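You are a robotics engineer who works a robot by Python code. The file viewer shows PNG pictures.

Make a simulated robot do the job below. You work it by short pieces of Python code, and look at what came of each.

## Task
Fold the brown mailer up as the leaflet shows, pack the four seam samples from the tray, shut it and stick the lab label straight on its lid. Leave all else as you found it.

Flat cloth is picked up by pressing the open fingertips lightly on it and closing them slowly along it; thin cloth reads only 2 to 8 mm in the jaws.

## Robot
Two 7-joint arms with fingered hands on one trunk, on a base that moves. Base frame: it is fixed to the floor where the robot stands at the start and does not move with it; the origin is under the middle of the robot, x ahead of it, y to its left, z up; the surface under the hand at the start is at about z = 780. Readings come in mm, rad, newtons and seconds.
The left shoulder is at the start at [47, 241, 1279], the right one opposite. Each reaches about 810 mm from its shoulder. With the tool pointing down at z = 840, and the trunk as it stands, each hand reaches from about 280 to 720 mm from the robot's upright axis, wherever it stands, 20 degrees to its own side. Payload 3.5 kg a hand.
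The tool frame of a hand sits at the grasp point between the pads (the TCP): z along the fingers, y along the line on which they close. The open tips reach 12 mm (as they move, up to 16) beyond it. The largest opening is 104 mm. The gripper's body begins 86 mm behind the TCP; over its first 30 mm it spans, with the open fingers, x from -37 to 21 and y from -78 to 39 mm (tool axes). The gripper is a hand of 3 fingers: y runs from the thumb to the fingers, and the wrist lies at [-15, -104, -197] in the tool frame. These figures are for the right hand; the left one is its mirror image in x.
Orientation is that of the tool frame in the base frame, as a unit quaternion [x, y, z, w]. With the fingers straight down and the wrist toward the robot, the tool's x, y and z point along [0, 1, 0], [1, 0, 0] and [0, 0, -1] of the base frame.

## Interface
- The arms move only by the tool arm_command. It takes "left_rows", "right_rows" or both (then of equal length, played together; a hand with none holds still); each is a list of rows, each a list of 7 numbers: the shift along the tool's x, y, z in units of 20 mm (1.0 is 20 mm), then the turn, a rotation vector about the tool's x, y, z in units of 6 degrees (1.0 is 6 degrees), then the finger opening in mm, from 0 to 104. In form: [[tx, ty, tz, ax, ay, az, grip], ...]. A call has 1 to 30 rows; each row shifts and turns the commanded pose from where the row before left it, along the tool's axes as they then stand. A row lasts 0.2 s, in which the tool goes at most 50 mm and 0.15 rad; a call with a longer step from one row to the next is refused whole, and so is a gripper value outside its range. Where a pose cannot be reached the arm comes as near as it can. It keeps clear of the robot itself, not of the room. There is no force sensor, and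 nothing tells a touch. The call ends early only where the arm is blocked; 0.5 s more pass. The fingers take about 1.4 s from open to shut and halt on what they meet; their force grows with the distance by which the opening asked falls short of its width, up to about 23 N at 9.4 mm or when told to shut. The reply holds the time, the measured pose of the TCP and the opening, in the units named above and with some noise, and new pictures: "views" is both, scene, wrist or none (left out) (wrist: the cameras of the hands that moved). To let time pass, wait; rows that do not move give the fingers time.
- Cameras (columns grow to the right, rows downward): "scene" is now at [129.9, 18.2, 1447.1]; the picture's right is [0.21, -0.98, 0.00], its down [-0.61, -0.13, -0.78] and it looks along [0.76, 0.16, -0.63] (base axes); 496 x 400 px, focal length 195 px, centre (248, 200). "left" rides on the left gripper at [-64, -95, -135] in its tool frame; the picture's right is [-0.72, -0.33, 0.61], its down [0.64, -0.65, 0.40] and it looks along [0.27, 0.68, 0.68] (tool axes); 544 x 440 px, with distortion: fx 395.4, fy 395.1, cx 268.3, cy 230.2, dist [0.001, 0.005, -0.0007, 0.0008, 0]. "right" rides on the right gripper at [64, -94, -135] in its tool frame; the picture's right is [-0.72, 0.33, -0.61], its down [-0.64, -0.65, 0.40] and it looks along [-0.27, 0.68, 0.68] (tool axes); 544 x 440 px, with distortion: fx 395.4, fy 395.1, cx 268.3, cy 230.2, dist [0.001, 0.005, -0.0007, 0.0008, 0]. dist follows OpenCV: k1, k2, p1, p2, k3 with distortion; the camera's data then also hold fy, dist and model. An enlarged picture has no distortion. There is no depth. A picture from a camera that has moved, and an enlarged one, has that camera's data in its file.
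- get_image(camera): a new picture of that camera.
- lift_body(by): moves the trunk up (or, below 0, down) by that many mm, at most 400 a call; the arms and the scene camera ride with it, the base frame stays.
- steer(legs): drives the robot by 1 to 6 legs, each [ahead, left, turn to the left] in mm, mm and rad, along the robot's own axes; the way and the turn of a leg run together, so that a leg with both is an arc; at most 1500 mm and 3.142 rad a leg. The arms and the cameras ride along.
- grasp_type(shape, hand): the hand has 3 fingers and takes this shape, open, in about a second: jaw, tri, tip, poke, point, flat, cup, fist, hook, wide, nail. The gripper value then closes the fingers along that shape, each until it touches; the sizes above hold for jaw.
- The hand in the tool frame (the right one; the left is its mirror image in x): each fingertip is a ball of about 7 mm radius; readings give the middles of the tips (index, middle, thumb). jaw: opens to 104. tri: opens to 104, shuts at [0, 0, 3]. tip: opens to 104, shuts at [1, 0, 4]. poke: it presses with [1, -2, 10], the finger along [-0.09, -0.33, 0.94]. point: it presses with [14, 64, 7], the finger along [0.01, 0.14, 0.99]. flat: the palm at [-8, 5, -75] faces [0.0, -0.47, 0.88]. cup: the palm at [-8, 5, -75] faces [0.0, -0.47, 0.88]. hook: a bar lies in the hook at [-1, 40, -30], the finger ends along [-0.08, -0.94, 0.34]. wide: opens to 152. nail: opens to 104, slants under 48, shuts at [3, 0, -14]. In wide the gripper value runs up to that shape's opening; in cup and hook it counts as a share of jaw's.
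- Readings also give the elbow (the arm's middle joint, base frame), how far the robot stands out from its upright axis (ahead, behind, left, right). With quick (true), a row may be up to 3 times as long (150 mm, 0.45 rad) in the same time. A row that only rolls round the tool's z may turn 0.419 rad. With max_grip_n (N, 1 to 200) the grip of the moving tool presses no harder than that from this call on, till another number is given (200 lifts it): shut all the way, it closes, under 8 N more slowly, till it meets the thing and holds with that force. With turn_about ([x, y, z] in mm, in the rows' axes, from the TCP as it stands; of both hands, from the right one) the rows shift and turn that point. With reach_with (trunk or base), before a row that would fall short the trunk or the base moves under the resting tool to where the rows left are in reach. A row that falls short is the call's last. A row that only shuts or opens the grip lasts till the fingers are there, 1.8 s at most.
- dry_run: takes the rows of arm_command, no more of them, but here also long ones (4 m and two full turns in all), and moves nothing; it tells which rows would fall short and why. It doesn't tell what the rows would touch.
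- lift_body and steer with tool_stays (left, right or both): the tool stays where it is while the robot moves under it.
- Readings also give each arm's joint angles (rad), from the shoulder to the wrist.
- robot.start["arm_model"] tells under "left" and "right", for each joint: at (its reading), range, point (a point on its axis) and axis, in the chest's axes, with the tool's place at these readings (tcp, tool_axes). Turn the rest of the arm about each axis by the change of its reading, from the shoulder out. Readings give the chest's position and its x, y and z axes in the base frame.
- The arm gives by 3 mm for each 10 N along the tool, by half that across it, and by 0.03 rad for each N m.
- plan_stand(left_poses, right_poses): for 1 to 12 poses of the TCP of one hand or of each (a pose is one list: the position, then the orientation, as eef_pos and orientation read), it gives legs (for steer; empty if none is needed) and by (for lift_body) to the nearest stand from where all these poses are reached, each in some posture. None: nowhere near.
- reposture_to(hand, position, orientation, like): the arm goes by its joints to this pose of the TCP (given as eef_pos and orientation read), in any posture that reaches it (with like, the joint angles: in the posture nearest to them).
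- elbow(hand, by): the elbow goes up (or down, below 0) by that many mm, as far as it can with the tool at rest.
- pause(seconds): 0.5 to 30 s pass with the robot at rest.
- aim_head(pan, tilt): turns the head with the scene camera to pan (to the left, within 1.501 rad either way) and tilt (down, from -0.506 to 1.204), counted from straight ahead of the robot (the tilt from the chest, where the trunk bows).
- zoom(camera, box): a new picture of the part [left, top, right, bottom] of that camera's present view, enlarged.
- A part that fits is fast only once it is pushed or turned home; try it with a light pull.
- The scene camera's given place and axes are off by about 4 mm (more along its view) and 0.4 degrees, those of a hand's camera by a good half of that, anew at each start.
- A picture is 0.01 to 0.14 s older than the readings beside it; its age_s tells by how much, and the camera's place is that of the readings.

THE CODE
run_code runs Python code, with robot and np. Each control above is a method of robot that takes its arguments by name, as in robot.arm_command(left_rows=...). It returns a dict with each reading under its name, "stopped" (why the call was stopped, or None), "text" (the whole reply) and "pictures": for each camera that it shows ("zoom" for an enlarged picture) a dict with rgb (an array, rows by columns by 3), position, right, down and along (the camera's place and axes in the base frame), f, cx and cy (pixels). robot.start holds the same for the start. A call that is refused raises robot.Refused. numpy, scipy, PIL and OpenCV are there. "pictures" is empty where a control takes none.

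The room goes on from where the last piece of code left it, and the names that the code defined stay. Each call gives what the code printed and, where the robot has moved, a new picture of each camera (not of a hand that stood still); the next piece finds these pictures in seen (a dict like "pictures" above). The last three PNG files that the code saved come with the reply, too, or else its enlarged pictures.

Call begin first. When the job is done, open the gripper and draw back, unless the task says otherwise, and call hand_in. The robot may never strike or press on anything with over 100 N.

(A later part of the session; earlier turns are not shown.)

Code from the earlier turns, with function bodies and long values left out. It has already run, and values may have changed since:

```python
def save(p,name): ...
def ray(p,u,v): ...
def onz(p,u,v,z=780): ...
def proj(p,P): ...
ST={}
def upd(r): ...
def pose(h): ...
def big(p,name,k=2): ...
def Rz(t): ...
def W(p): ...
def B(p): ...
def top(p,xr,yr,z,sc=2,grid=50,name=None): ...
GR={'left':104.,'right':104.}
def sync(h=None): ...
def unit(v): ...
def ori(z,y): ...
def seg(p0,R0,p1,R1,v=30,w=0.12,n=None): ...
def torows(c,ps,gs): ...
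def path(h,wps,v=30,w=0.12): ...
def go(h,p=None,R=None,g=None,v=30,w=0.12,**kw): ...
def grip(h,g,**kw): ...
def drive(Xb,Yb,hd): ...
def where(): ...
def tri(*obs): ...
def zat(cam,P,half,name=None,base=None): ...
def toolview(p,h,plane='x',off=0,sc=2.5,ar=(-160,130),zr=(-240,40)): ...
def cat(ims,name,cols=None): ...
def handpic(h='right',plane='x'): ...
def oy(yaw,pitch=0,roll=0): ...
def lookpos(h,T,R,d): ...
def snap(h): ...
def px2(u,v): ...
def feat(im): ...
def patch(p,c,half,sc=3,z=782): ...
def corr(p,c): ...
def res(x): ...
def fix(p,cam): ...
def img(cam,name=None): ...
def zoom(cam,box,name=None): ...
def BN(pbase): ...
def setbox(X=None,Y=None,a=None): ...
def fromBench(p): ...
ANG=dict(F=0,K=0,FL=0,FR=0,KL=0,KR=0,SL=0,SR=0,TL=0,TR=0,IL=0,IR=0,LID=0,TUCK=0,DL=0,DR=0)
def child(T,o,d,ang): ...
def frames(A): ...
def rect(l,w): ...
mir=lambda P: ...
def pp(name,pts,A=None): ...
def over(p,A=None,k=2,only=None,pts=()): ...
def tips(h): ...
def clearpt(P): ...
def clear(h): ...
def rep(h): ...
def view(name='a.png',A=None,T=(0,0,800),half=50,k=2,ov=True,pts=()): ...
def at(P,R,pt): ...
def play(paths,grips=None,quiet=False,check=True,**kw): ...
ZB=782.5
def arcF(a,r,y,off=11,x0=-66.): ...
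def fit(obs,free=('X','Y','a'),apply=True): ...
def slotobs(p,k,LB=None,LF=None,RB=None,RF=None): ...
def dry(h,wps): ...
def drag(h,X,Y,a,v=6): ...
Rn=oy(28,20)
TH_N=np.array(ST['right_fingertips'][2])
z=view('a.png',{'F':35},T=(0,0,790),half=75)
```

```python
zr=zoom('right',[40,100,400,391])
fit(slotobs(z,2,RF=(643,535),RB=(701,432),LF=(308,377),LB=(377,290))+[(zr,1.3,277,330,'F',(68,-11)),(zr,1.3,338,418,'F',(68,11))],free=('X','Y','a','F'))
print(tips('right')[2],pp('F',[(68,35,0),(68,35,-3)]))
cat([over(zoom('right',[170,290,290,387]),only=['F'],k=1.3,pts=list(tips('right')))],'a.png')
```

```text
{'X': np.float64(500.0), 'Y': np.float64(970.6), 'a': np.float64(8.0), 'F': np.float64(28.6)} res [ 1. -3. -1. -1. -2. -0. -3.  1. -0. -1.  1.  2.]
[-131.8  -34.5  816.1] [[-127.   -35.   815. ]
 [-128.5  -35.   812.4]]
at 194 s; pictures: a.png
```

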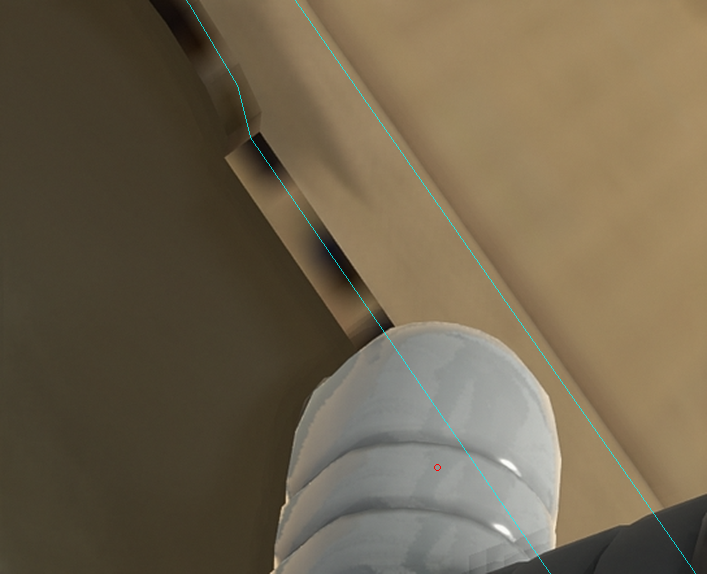

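```python
def arcF(a,r,y,off=11,x0=-67.3):
    a=np.radians(a); return np.array([x0-r*np.cos(a)-off*np.sin(a),y,ZB+r*np.sin(a)-off*np.cos(a)])
sync('right')
wp=[]
for a in range(32,71,4):
    t=min(1,(a-28)/36); wp.append(at(arcF(a,68,-35,off=3)+np.array([-3.3,0,3.7])*(1-t)+np.array([-6.5,0,-3])*t,Rn,TH_N))
play({'right':path('right',wp,v=4)})
print(tips('right')[2])
z=view('a.png',{'F':70},T=(0,0,790),half=75)
```

```text
right at [-70.1 -19.3 841. ] err [0.6 0.  3. ] rot [-0.2  0.2  0. ] grip 46.6 elb [402. 571. 991.] {}
[-100.3  -35.5  843.9]
at 197 s; pictures: scene, right, a.png
```

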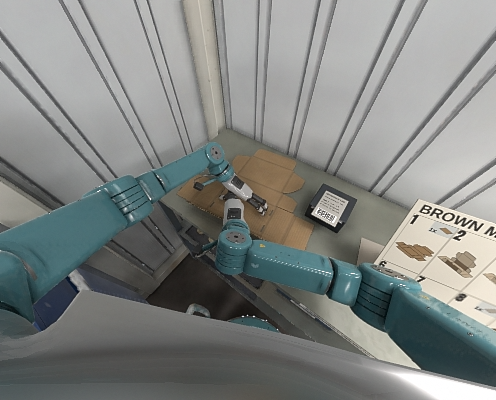

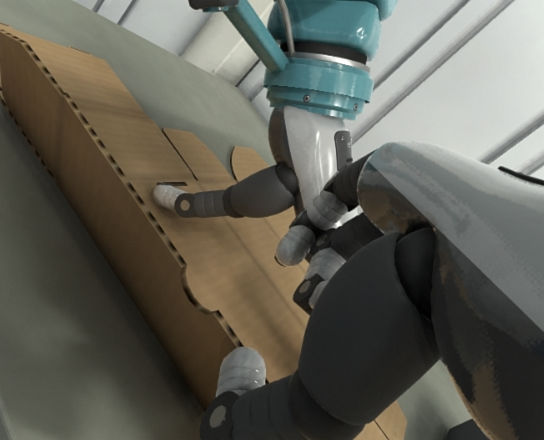

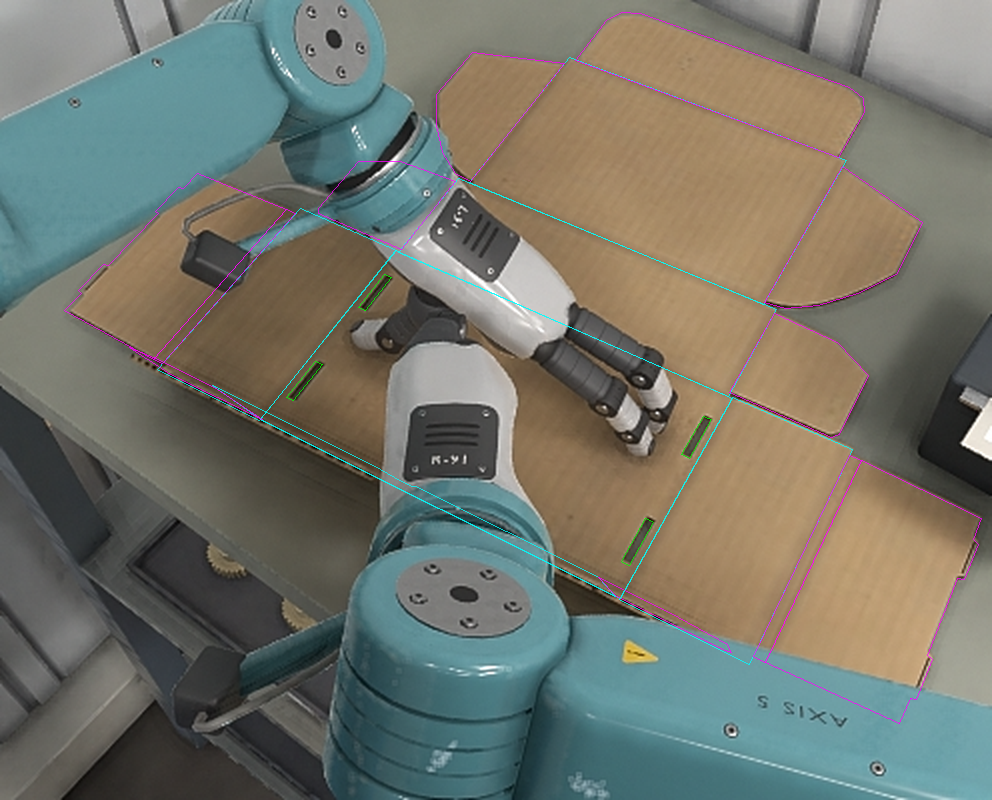

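```python
zr0=img('right'); z0=z
go('right',at([-120,-37,838],Rn,TH_N),v=4,quiet=True)
go('right',at([-140,-45,850],Rn,TH_N),v=6,quiet=True)
go('right',at([-120,-110,890],oy(45,10),TH_N),oy(45,10),v=15)
zr=img('right'); over(zr,{'F':40},k=1.6).save('b.png')
z=view('a.png',{'F':40},T=(0,0,790),half=75)
```

```text
right at [-91.2 -87.6 882. ] err [ 4.2 -0.9  1.5] rot [-0.1  0.3 -0.2] grip 45.9 elb [ 463.  500. 1012.] {}
at 202 s; pictures: scene, right, b.png, a.png
```

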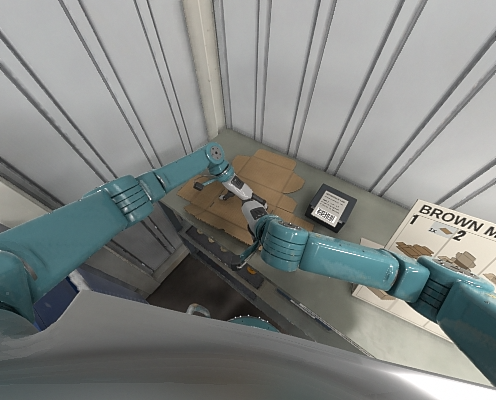

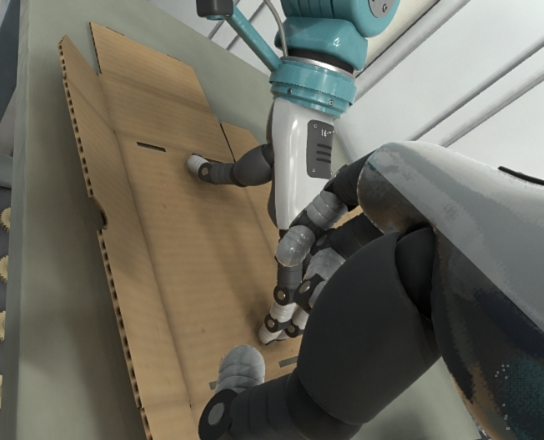

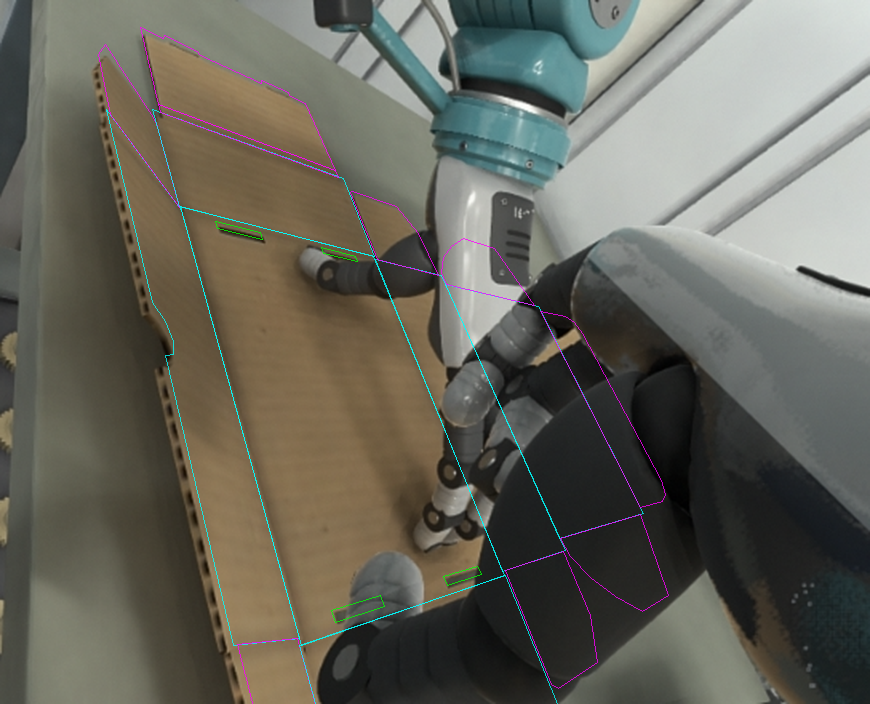

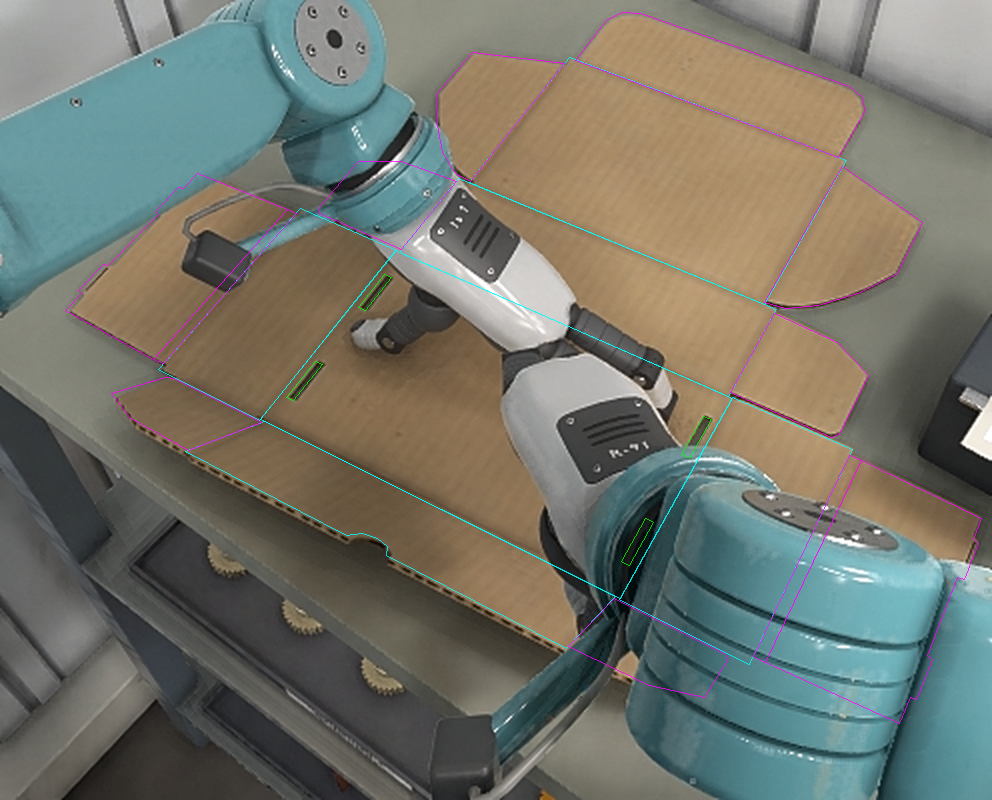

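```python
ANG['F']=39
upd(robot.grasp_type(shape='poke',hand='right')); GR['right']=float(ST['right_grip_width']); print(ST['right_fingertips'],ST['right_grip_width'])
PK={'right':np.array(ST['right_fingertips'][0])}
Rp=oy(75,5,-42)
print(B(W([0,0,0])+Rp.apply([0,0,1]))*100)
dry('right',[(at([-150,-45,840],Rp,PK['right']),Rp),(at(arcF(30,58,-35),Rp,PK['right']),Rp),(at(arcF(70,55,-35),Rp,PK['right']),Rp),(at(arcF(115,55,-35),Rp,PK['right']),Rp)])
```

```text
[[2.5, -0.9, 2.6], [-8.7, -1.9, -44.4], [13.9, 2.5, -36.2]] 0.0
[ 66.6  -8.8 -74. ]
right hand would fall short: row 1 (row 1: the arm would meet the robot's body; short by 6.0 mm and 0.052 rad; another posture of the arm reaches the last pose; with reach_with the robot looks for a place from which the rows are in reach)
at 204 s; pictures: scene, right
```

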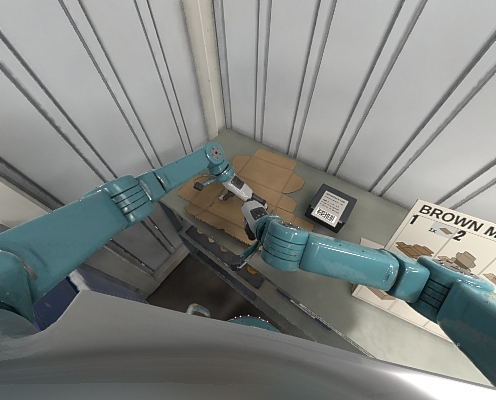

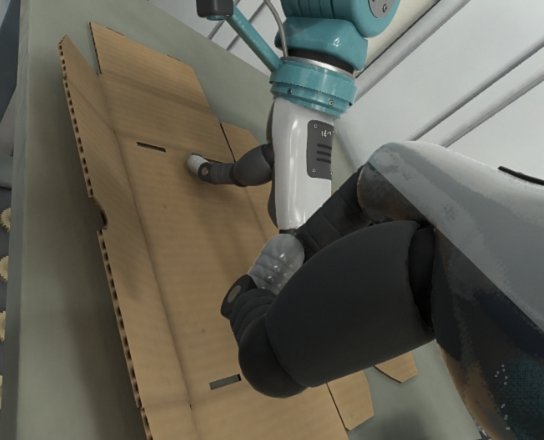

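```python
for yaw,pit,ro in ((75,5,-32),(60,5,-32),(45,15,-25),(30,25,-10),(90,0,-35),(20,30,0),(75,-10,-40)):
    Rp=oy(yaw,pit,ro); print(yaw,pit,ro,B(W([0,0,0])+Rp.apply([-.09,-.33,.94]))*100,end=' ')
    dry('right',[(at([-140,-30,850],Rp,PK['right']),Rp),(at([-140,-25,810],Rp,PK['right']),Rp),(at(arcF(33,58,-25),Rp,PK['right']),Rp),(at(arcF(70,55,-25),Rp,PK['right']),Rp),(at(arcF(115,55,-25),Rp,PK['right']),Rp)])
```

```text
75 5 -32 [ 50.4 -39.1 -77.1] every row is in reach
60 5 -32 [ 38.6 -50.8 -77.1] every row is in reach
45 15 -25 [ 30.1 -40.8 -86.2] every row is in reach
30 25 -10 [ 21.5 -17.7 -96.1] every row is in reach
90 0 -35 [ 61.3 -33.  -71.8] every row is in reach
20 30 0 [ 20.4  -2.2 -97.9] every row is in reach
75 -10 -40 [ 47.9 -63.4 -60.7] every row is in reach
at 204 s; pictures: scene
```

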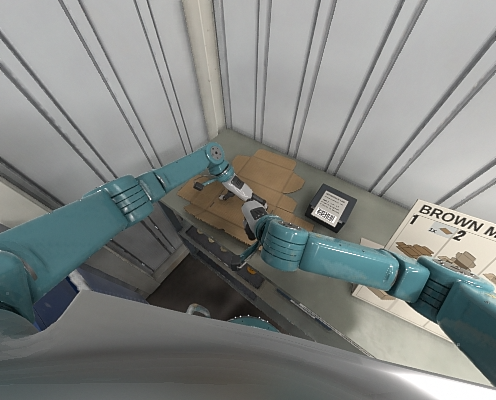

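```python
Rp=oy(90,0,-35); pk=PK['right']
go('right',at([-140,-40,865],Rp,pk),Rp,v=15,quiet=True)
go('right',at([-140,-28,812],Rp,pk),v=8); sync('right')
play({'right':path('right',[at(arcF(a,58 if a<60 else 55,-28,off=10.5),Rp,pk) for a in range(32,91,6)],v=5)})
print(tips('right')[0])
z=view('b.png',{'F':86},T=(0,0,790),half=75,k=1.6)
```

```text
right at [-134.6  -29.1  818.2] err [ 4.9 -2.   2.6] rot [-0.  -0.1  0. ] grip 0.0 elb [ 452.  586. 1038.] {}
right at [-84.  -25.1 840.2] err [-3.  2.  0.] rot [-0.3  0.5 -0.2] grip 0.0 elb [ 475.  578. 1060.] {}
[-84.  -26.  836.2]
at 213 s; pictures: scene, right, b.png
```

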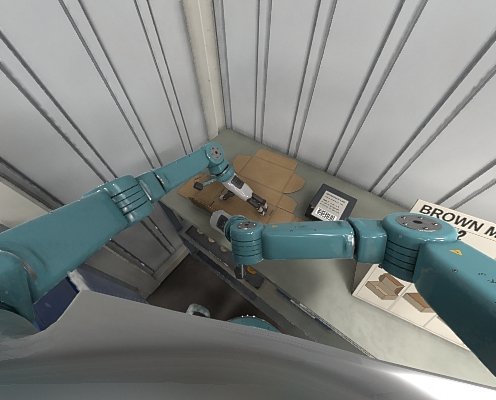

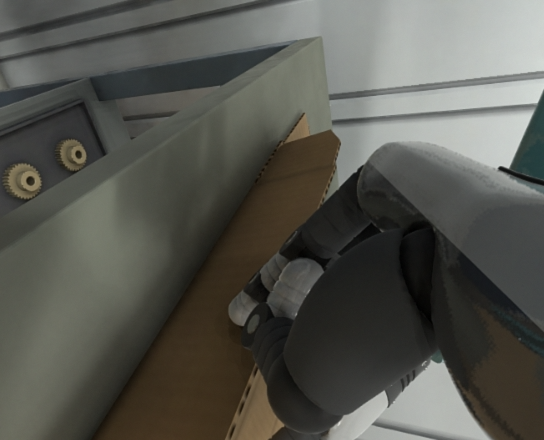

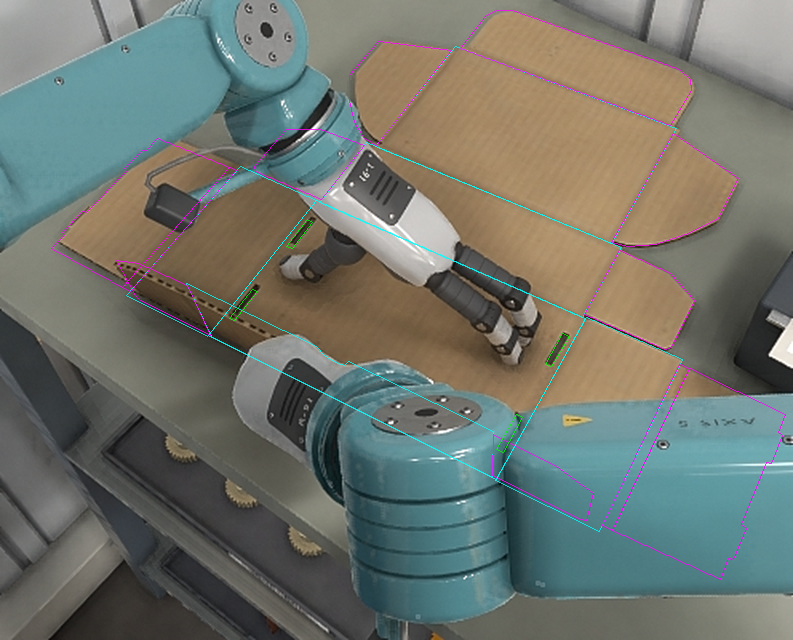

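```python
play({'right':path('right',[at(arcF(a,55,-28,off=10.5),Rp,pk) for a in (92,98,104,110,116,119)],v=5)})
t=tips('right')[0]; print(t, np.degrees(np.arctan2(t[2]-ZB,-67.3-t[0])+np.arcsin(10.5/np.hypot(t[2]-ZB,-67.3-t[0]))))
z=view('b.png',{'F':115},T=(0,0,790),half=75,k=1.6)
go('right',at([-95,-28,845],Rp,pk),v=6,quiet=True)
go('right',at([-100,-150,890],oy(70,0,-15),pk),oy(70,0,-15),v=15)
z=view('a.png',{'F':90},T=(0,0,790),half=75)
over(img('right'),{'F':90},k=1.6).save('c.png')
```

```text
right at [-50.9 -25.  839.1] err [-1.6  2.1 -0.2] rot [-0.2  0.3 -0.1] grip 0.0 elb [ 485.  575. 1071.] {}
[-50.9 -25.9 835.1] 118.31023202562919
right at [ -96.8 -148.4  891.5] err [ 1.3  1.3 -1.7] rot [ 0.1 -0.1 -0.3] grip 0.0 elb [ 513.  475. 1067.] {'leaf': 53}
at 220 s; pictures: scene, right, b.png, a.png, c.png
```

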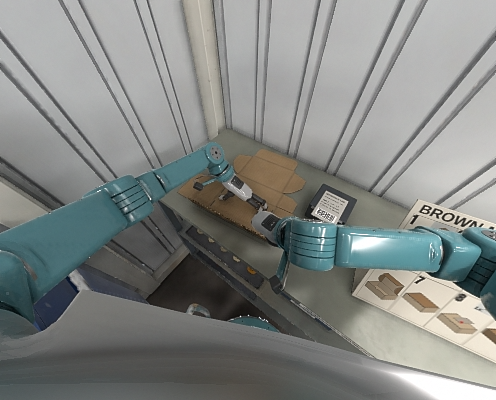

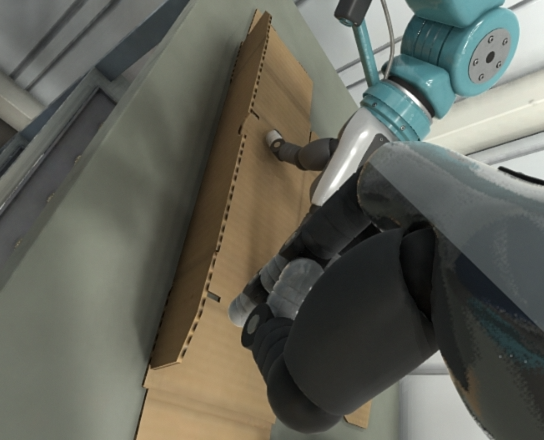

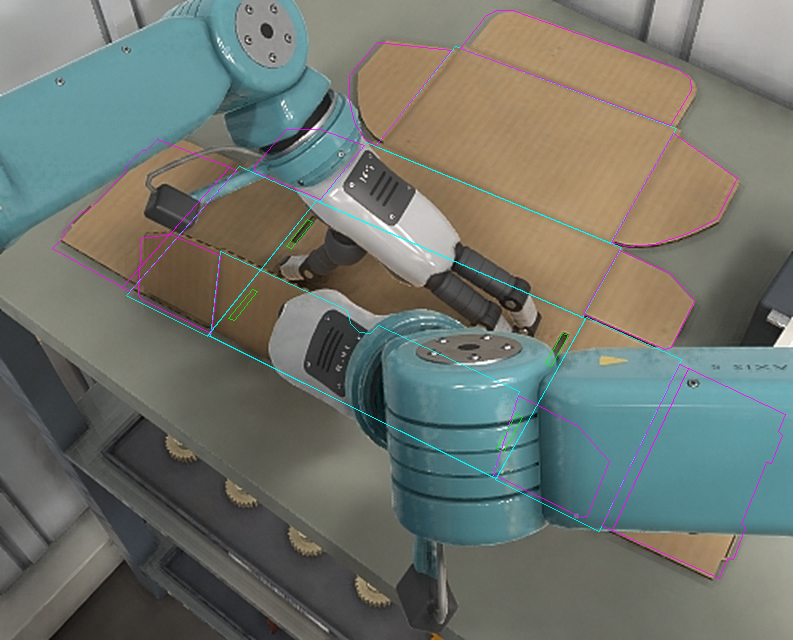

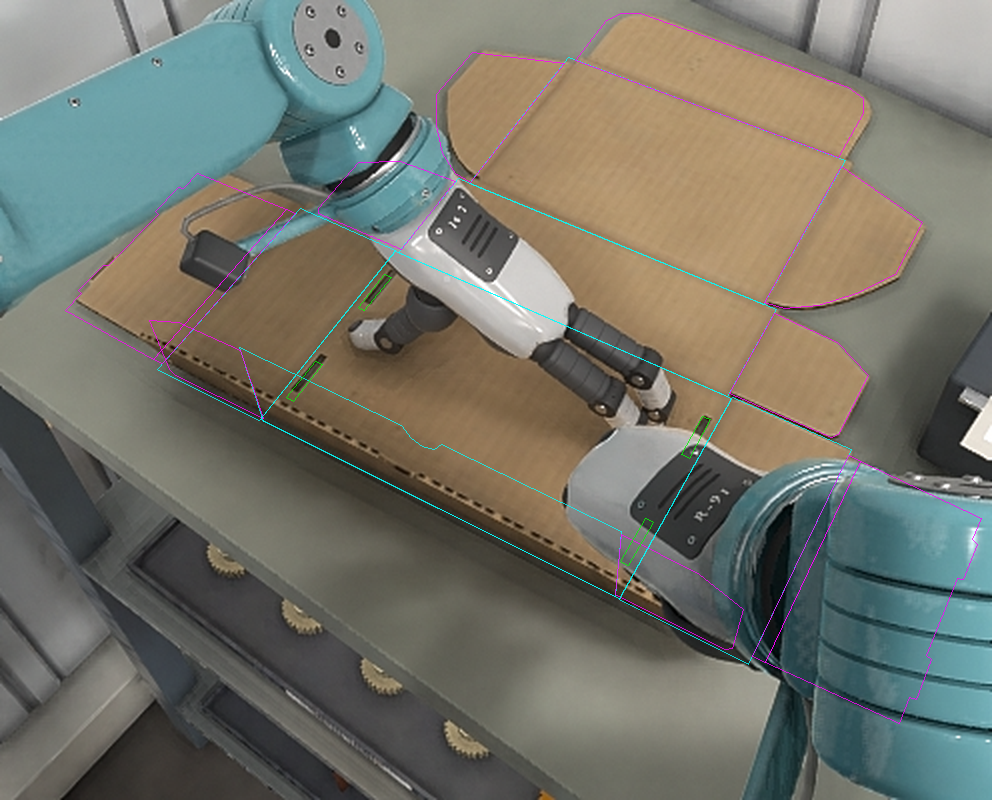

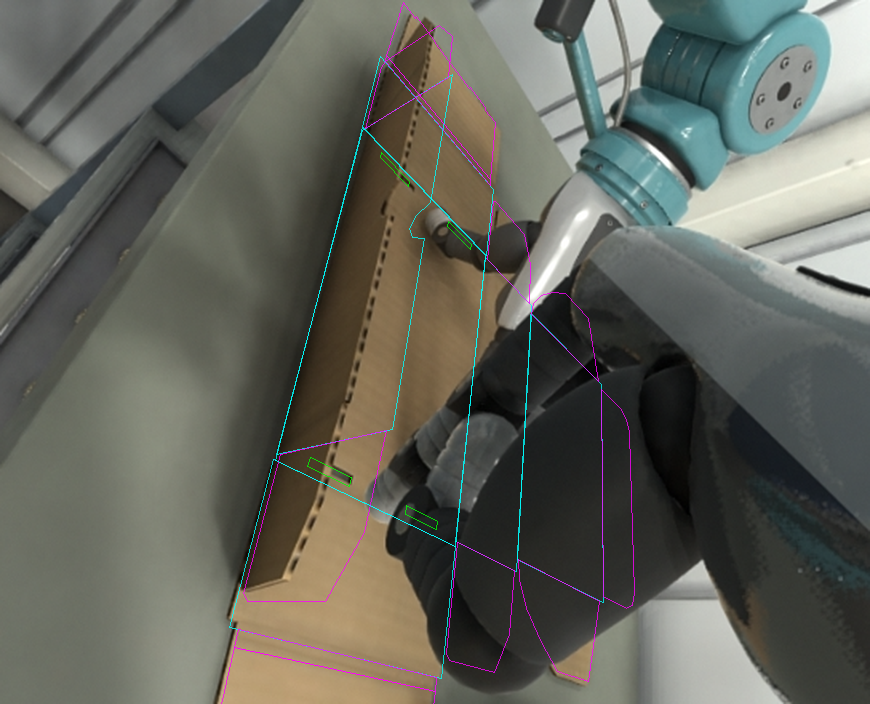

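```python
zr=img('right')
fit(slotobs(z,2,LF=(312,373),LB=(380,287),RB=(699,436))+[(zr,1.6,392,218,'F',(68,-11*-1)),(zr,1.6,351,398,'F',(68,106))],free=('X','Y','a','F'))
Rp=oy(90,0,-30)
go('right',at([-115,-30,865],Rp,pk),Rp,v=15,quiet=True); sync('right')
go('right',at([-105,-22,835],Rp,pk),v=8,quiet=True)
play({'right':path('right',[at(arcF(a,54,-22,off=10.5),Rp,pk) for a in list(range(70,141,7))+[143]],v=6)})
def angF(t): return np.degrees(np.arctan2(t[2]-ZB,-67.3-t[0])+np.arcsin(10.5/np.hypot(t[2]-ZB,-67.3-t[0])))
print(angF(tips('right')[0]))
z0=view('b.png',{'F':140},T=(0,0,790),half=75,k=1.6)
go('right',at([-80,-22,850],Rp,pk),v=6,quiet=True)
go('right',at([-110,-190,880],oy(70,0,-15),pk),oy(70,0,-15),v=15)
z=view('a.png',{'F':90},T=(0,0,790),half=75)
zr=img('right'); over(zr,{'F':90},k=1.6).save('c.png')
```

```text
{'X': np.float64(503.7), 'Y': np.float64(971.2), 'a': np.float64(6.5), 'F': np.float64(71.7)} res [ 2. -1. -2. -1. -1.  0.  2. -5. -1.  5.]
right at [-32.2 -19.3 829.1] err [-2.6  1.8  2.2] rot [-0.3  0.2  0.2] grip 0.0 elb [ 485.  575. 1072.] {}
139.60002372731762
right at [-108.7 -188.8  882.8] err [-0.6  1.  -0.4] rot [-0.3  0.2  0.1] grip 0.0 elb [ 510.  444. 1062.] {'leaf': 59}
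at 235 s; pictures: scene, right, b.png, a.png, c.png
```

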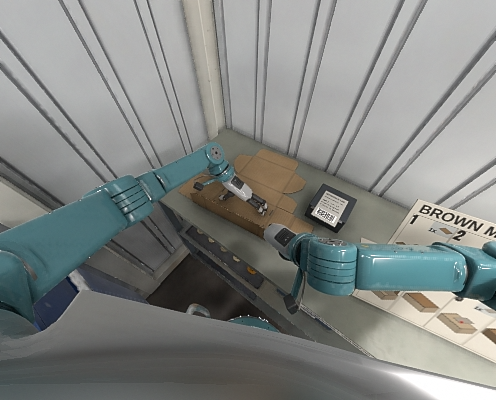

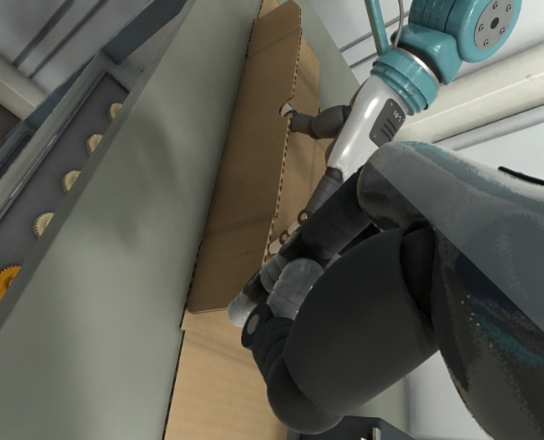

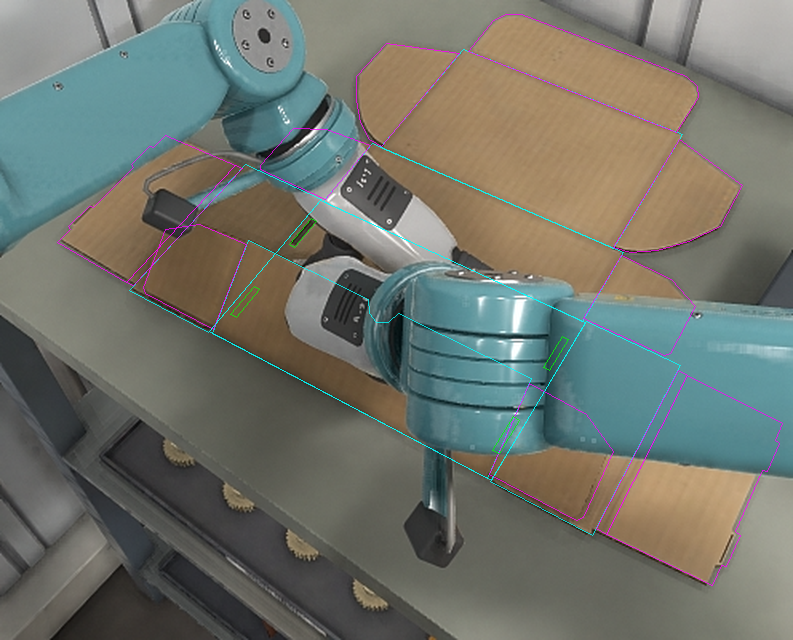

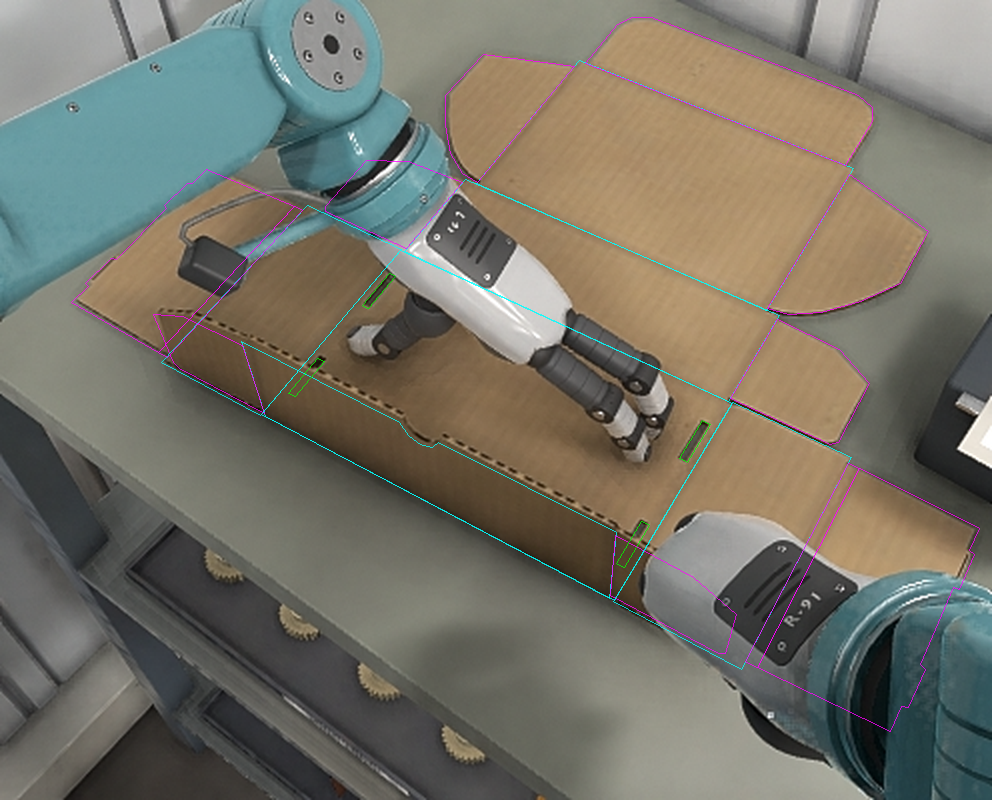

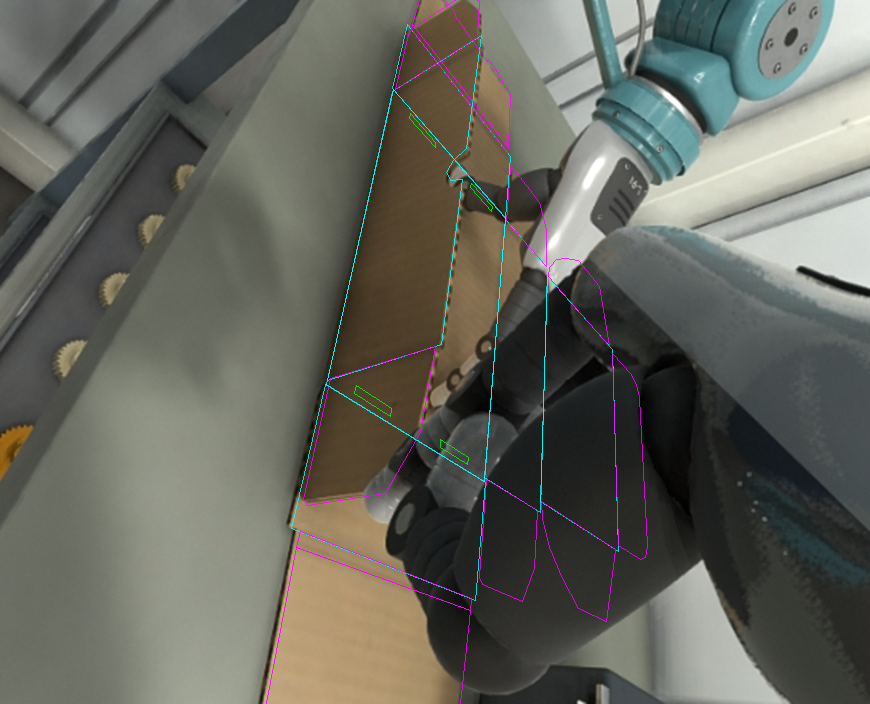

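```python
ANG['F']=92
go('left',B(pose('left')[0])+[0,0,20],v=6,quiet=True); sync('left')
go('left',[10,10,900],v=15,quiet=True)
upd(robot.grasp_type(shape='jaw',hand='left')); GR['left']=44.
go('left',[-66,0,890],oy(0),g=44,v=15); sync('left')
go('left',[-66,0,836],v=8); print(tips('left'))
grip('left',0); print(tips('left'))
z=view('a.png',T=(0,0,790),half=75)
```

```text
left at [-65.6   0.2 889.6] err [ 0.4  0.2 -0.4] rot [ 0.1  0.1 -0. ] grip 42.2 elb [ 105. 1119. 1034.] {'cab': 41}
left at [-63.8  -0.4 836.6] err [ 2.2 -0.4  0.6] rot [-0.1  0.1  0.2] grip 42.2 elb [  95. 1108. 1022.] {'cab': 28}
[[-34.9  -6.4 832.5]
 [-34.9  10.4 833.3]
 [-93.5  -0.9 833.7]]
left at [-63.8  -0.2 836.5] err [ 2.2 -0.2  0.5] rot [0.1 0.2 0.1] grip 0.0 elb [  95. 1108. 1022.] {'cab': 28}
[[-61.   -7.3 832.2]
 [-59.   11.2 834. ]
 [-71.7  -0.7 833.1]]
at 246 s; pictures: scene, left, a.png
```

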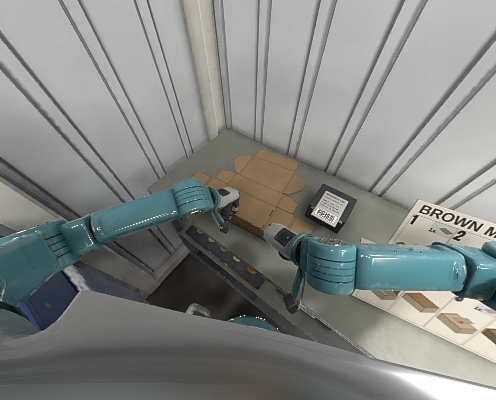

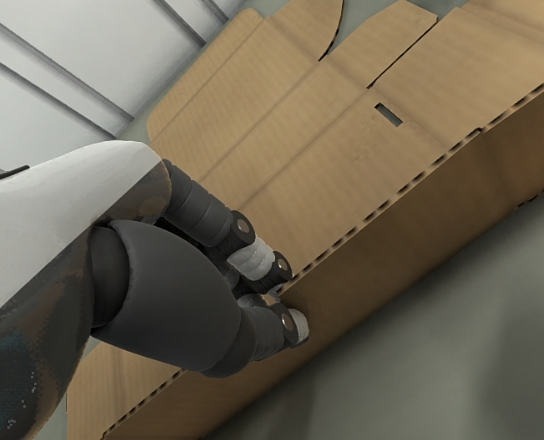

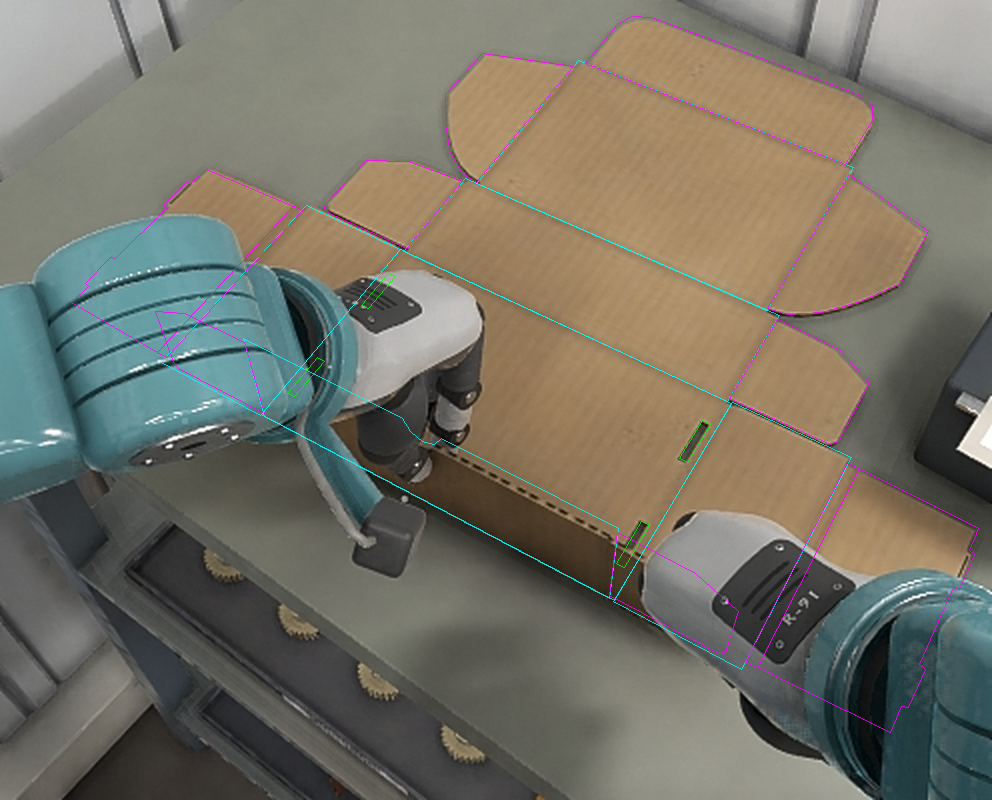

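```python
r=upd(robot.elbow(hand='left',by=50)); rep('left')
go('left',[-66,0,846],v=4,quiet=True)
drag('left',450,985,0,v=6)
z=view('a.png',T=(40,0,790),half=80)
```

```text
left at [-63.9  -0.5 834.6] err [ 2.1 -0.5 -1.4] rot [-0.   0.3  0.1] grip 0.0 elb [ 120. 1140. 1072.] {}
left at [-66.   -0.4 846.5] err [ 0.  -0.4  0.5] rot [-0.4 -0.1  0.2] grip 0.0 elb [  59. 1166. 1103.] {}
at 251 s; pictures: scene, left, a.png
```

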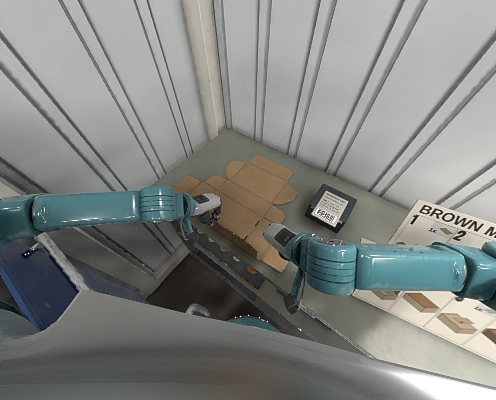

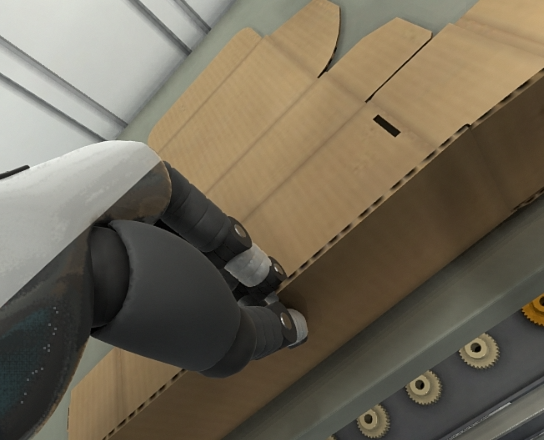

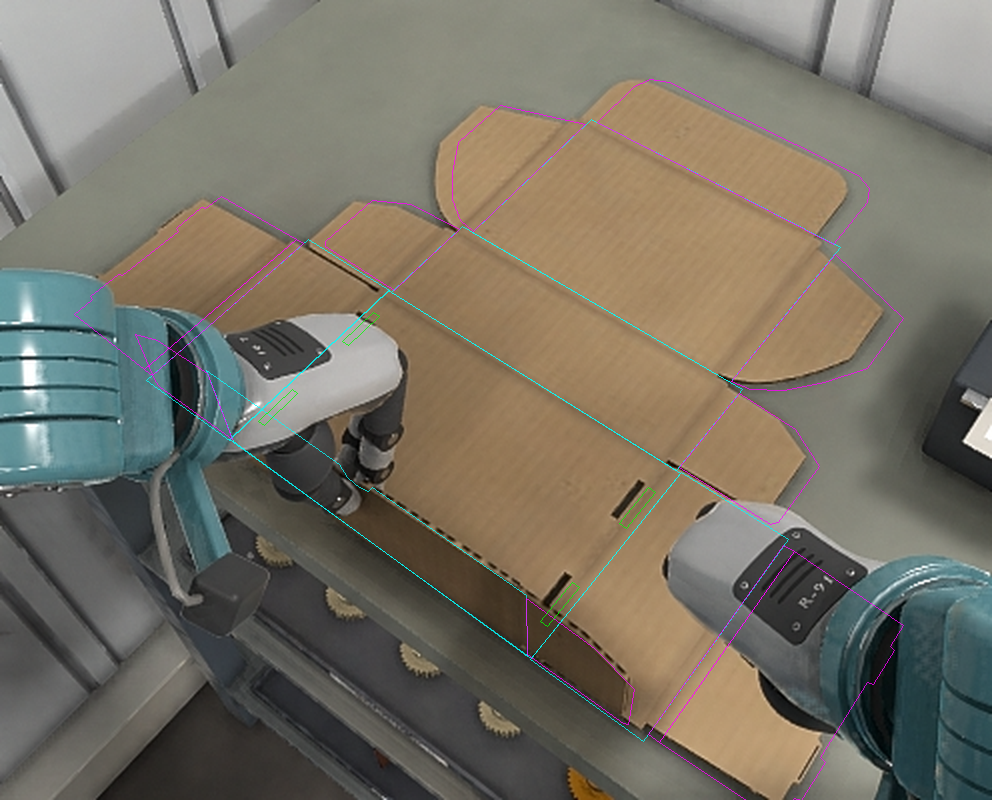

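```python
go('left',[-58,0,915],v=5)
upd(robot.grasp_type(shape='nail',hand='right')); grip('right',46,quiet=True); TH_N=np.array(ST['right_fingertips'][2]); print(TH_N)
Rn=oy(60,15)
go('right',at([60,-200,900],Rn,TH_N),Rn,v=15)
zr=img('right'); over(zr,k=1.6).save('b.png')
z=view('a.png',T=(60,0,790),half=80)
```

```text
left at [-57.3   1.8 913.4] err [ 0.7  1.8 -1.6] rot [-0.3 -0.   0.1] grip 0.0 elb [  69. 1178. 1130.] {}
[  1.2 -28.7 -14.9]
right at [  76.4 -173.6  891.3] err [-0.4 -0.3 -1.7] rot [-0.5  0.1  0.2] grip 46.2 elb [ 504.  396. 1066.] {}
at 259 s; pictures: scene, right, left, b.png, a.png
```

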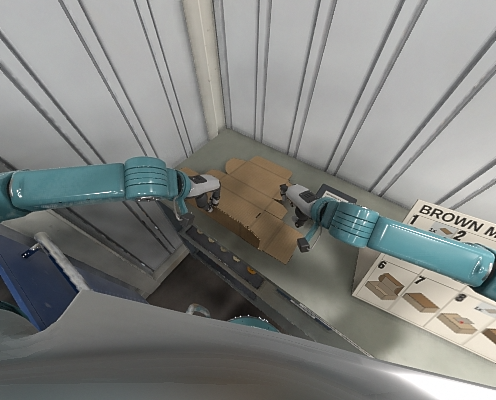

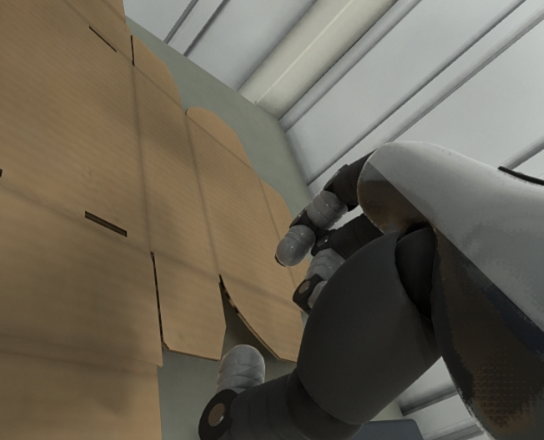

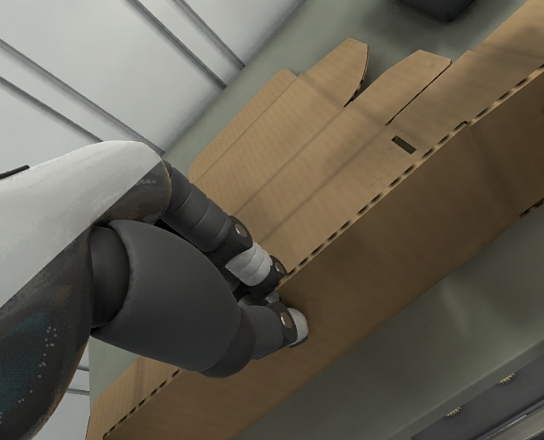

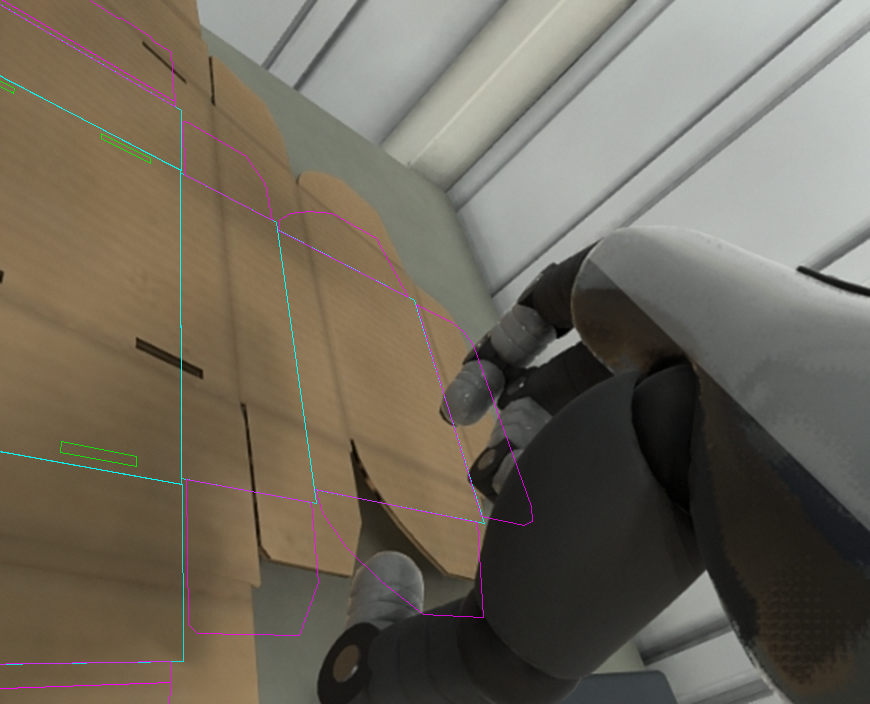

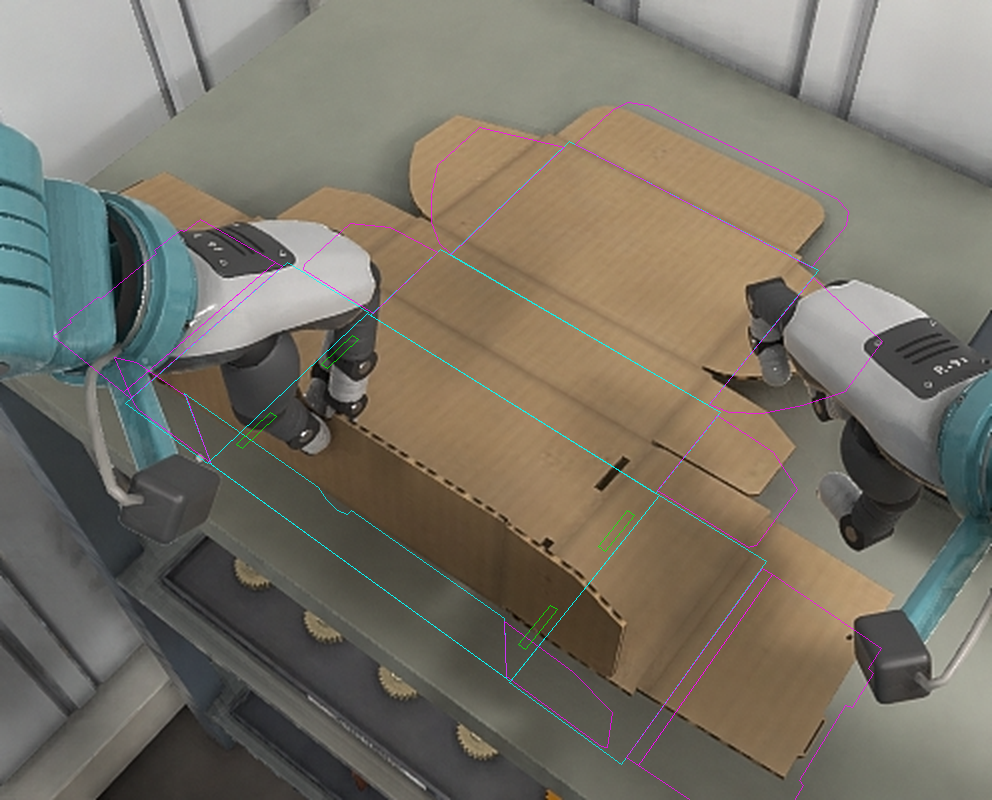

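```python
def T2(*o): 
    r=tri(*[(p,u/k-0.5,v/k-0.5) for p,k,u,v in o]); print(r); return r[0]
zl=img('left')
T2((zr,1.6,353,440),(z,2,704,368))
T2((zr,1.6,350,576),(z,2,795,447))
T2((zr,1.6,441,574),(zl,1,368,45))
T2((zr,1.6,170,358),(z,2,612,473),(zl,1,404,144))
T2((zr,1.6,243,404),(z,2,653,442))
print(B(onz(z,825/2,215/2,783)))
```

```text
(array([132.3, -92.1, 818.3]), array([0.2, 0.2]))
(array([ 115.4, -159.8,  820.4]), array([0.6, 0.6]))
(array([ 184.2, -147.2,  808.3]), array([1.6, 1.6]))
(array([ 33.5, -97.6, 839.6]), array([0.2, 0.8, 0.9]))
(array([  66.6, -100.8,  831.3]), array([0.3, 0.3]))
[308.8 -78.5 783. ]
at 259 s; pictures: none, as the robot has not moved
```

```python
Rn=oy(72,24)
go('right',at([150,-185,850],Rn,TH_N),Rn,v=10); sync('right')
go('right',at([160,-168,801],Rn,TH_N),v=6); print(tips('right'))
zr=img('right'); over(zr,k=1.6,only=[],pts=[(150.5,-109.3,815),(143,-130,817)]).save('b.png')
z=view('a.png',T=(120,-100,790),half=45,ov=False,pts=[(150.5,-109.3,815),(143,-130,817)])
```

```text
right at [ 160.4 -153.9  849.9] err [-0.7  0.8  1.8] rot [-0.5 -0.   0.3] grip 46.2 elb [ 514.  400. 1079.] {'leaf': -21}
right at [ 171.2 -137.6  797. ] err [ 0.1  0.1 -2.1] rot [ 0.2 -0.   0.2] grip 46.1 elb [ 501.  437. 1054.] {'leaf': -28, 'disp': 11}
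[[ 177.1 -116.9  822. ]
 [ 172.5 -162.4  838.1]
 [ 159.7 -169.5  798.2]]
at 263 s; pictures: scene, right, b.png, a.png
```

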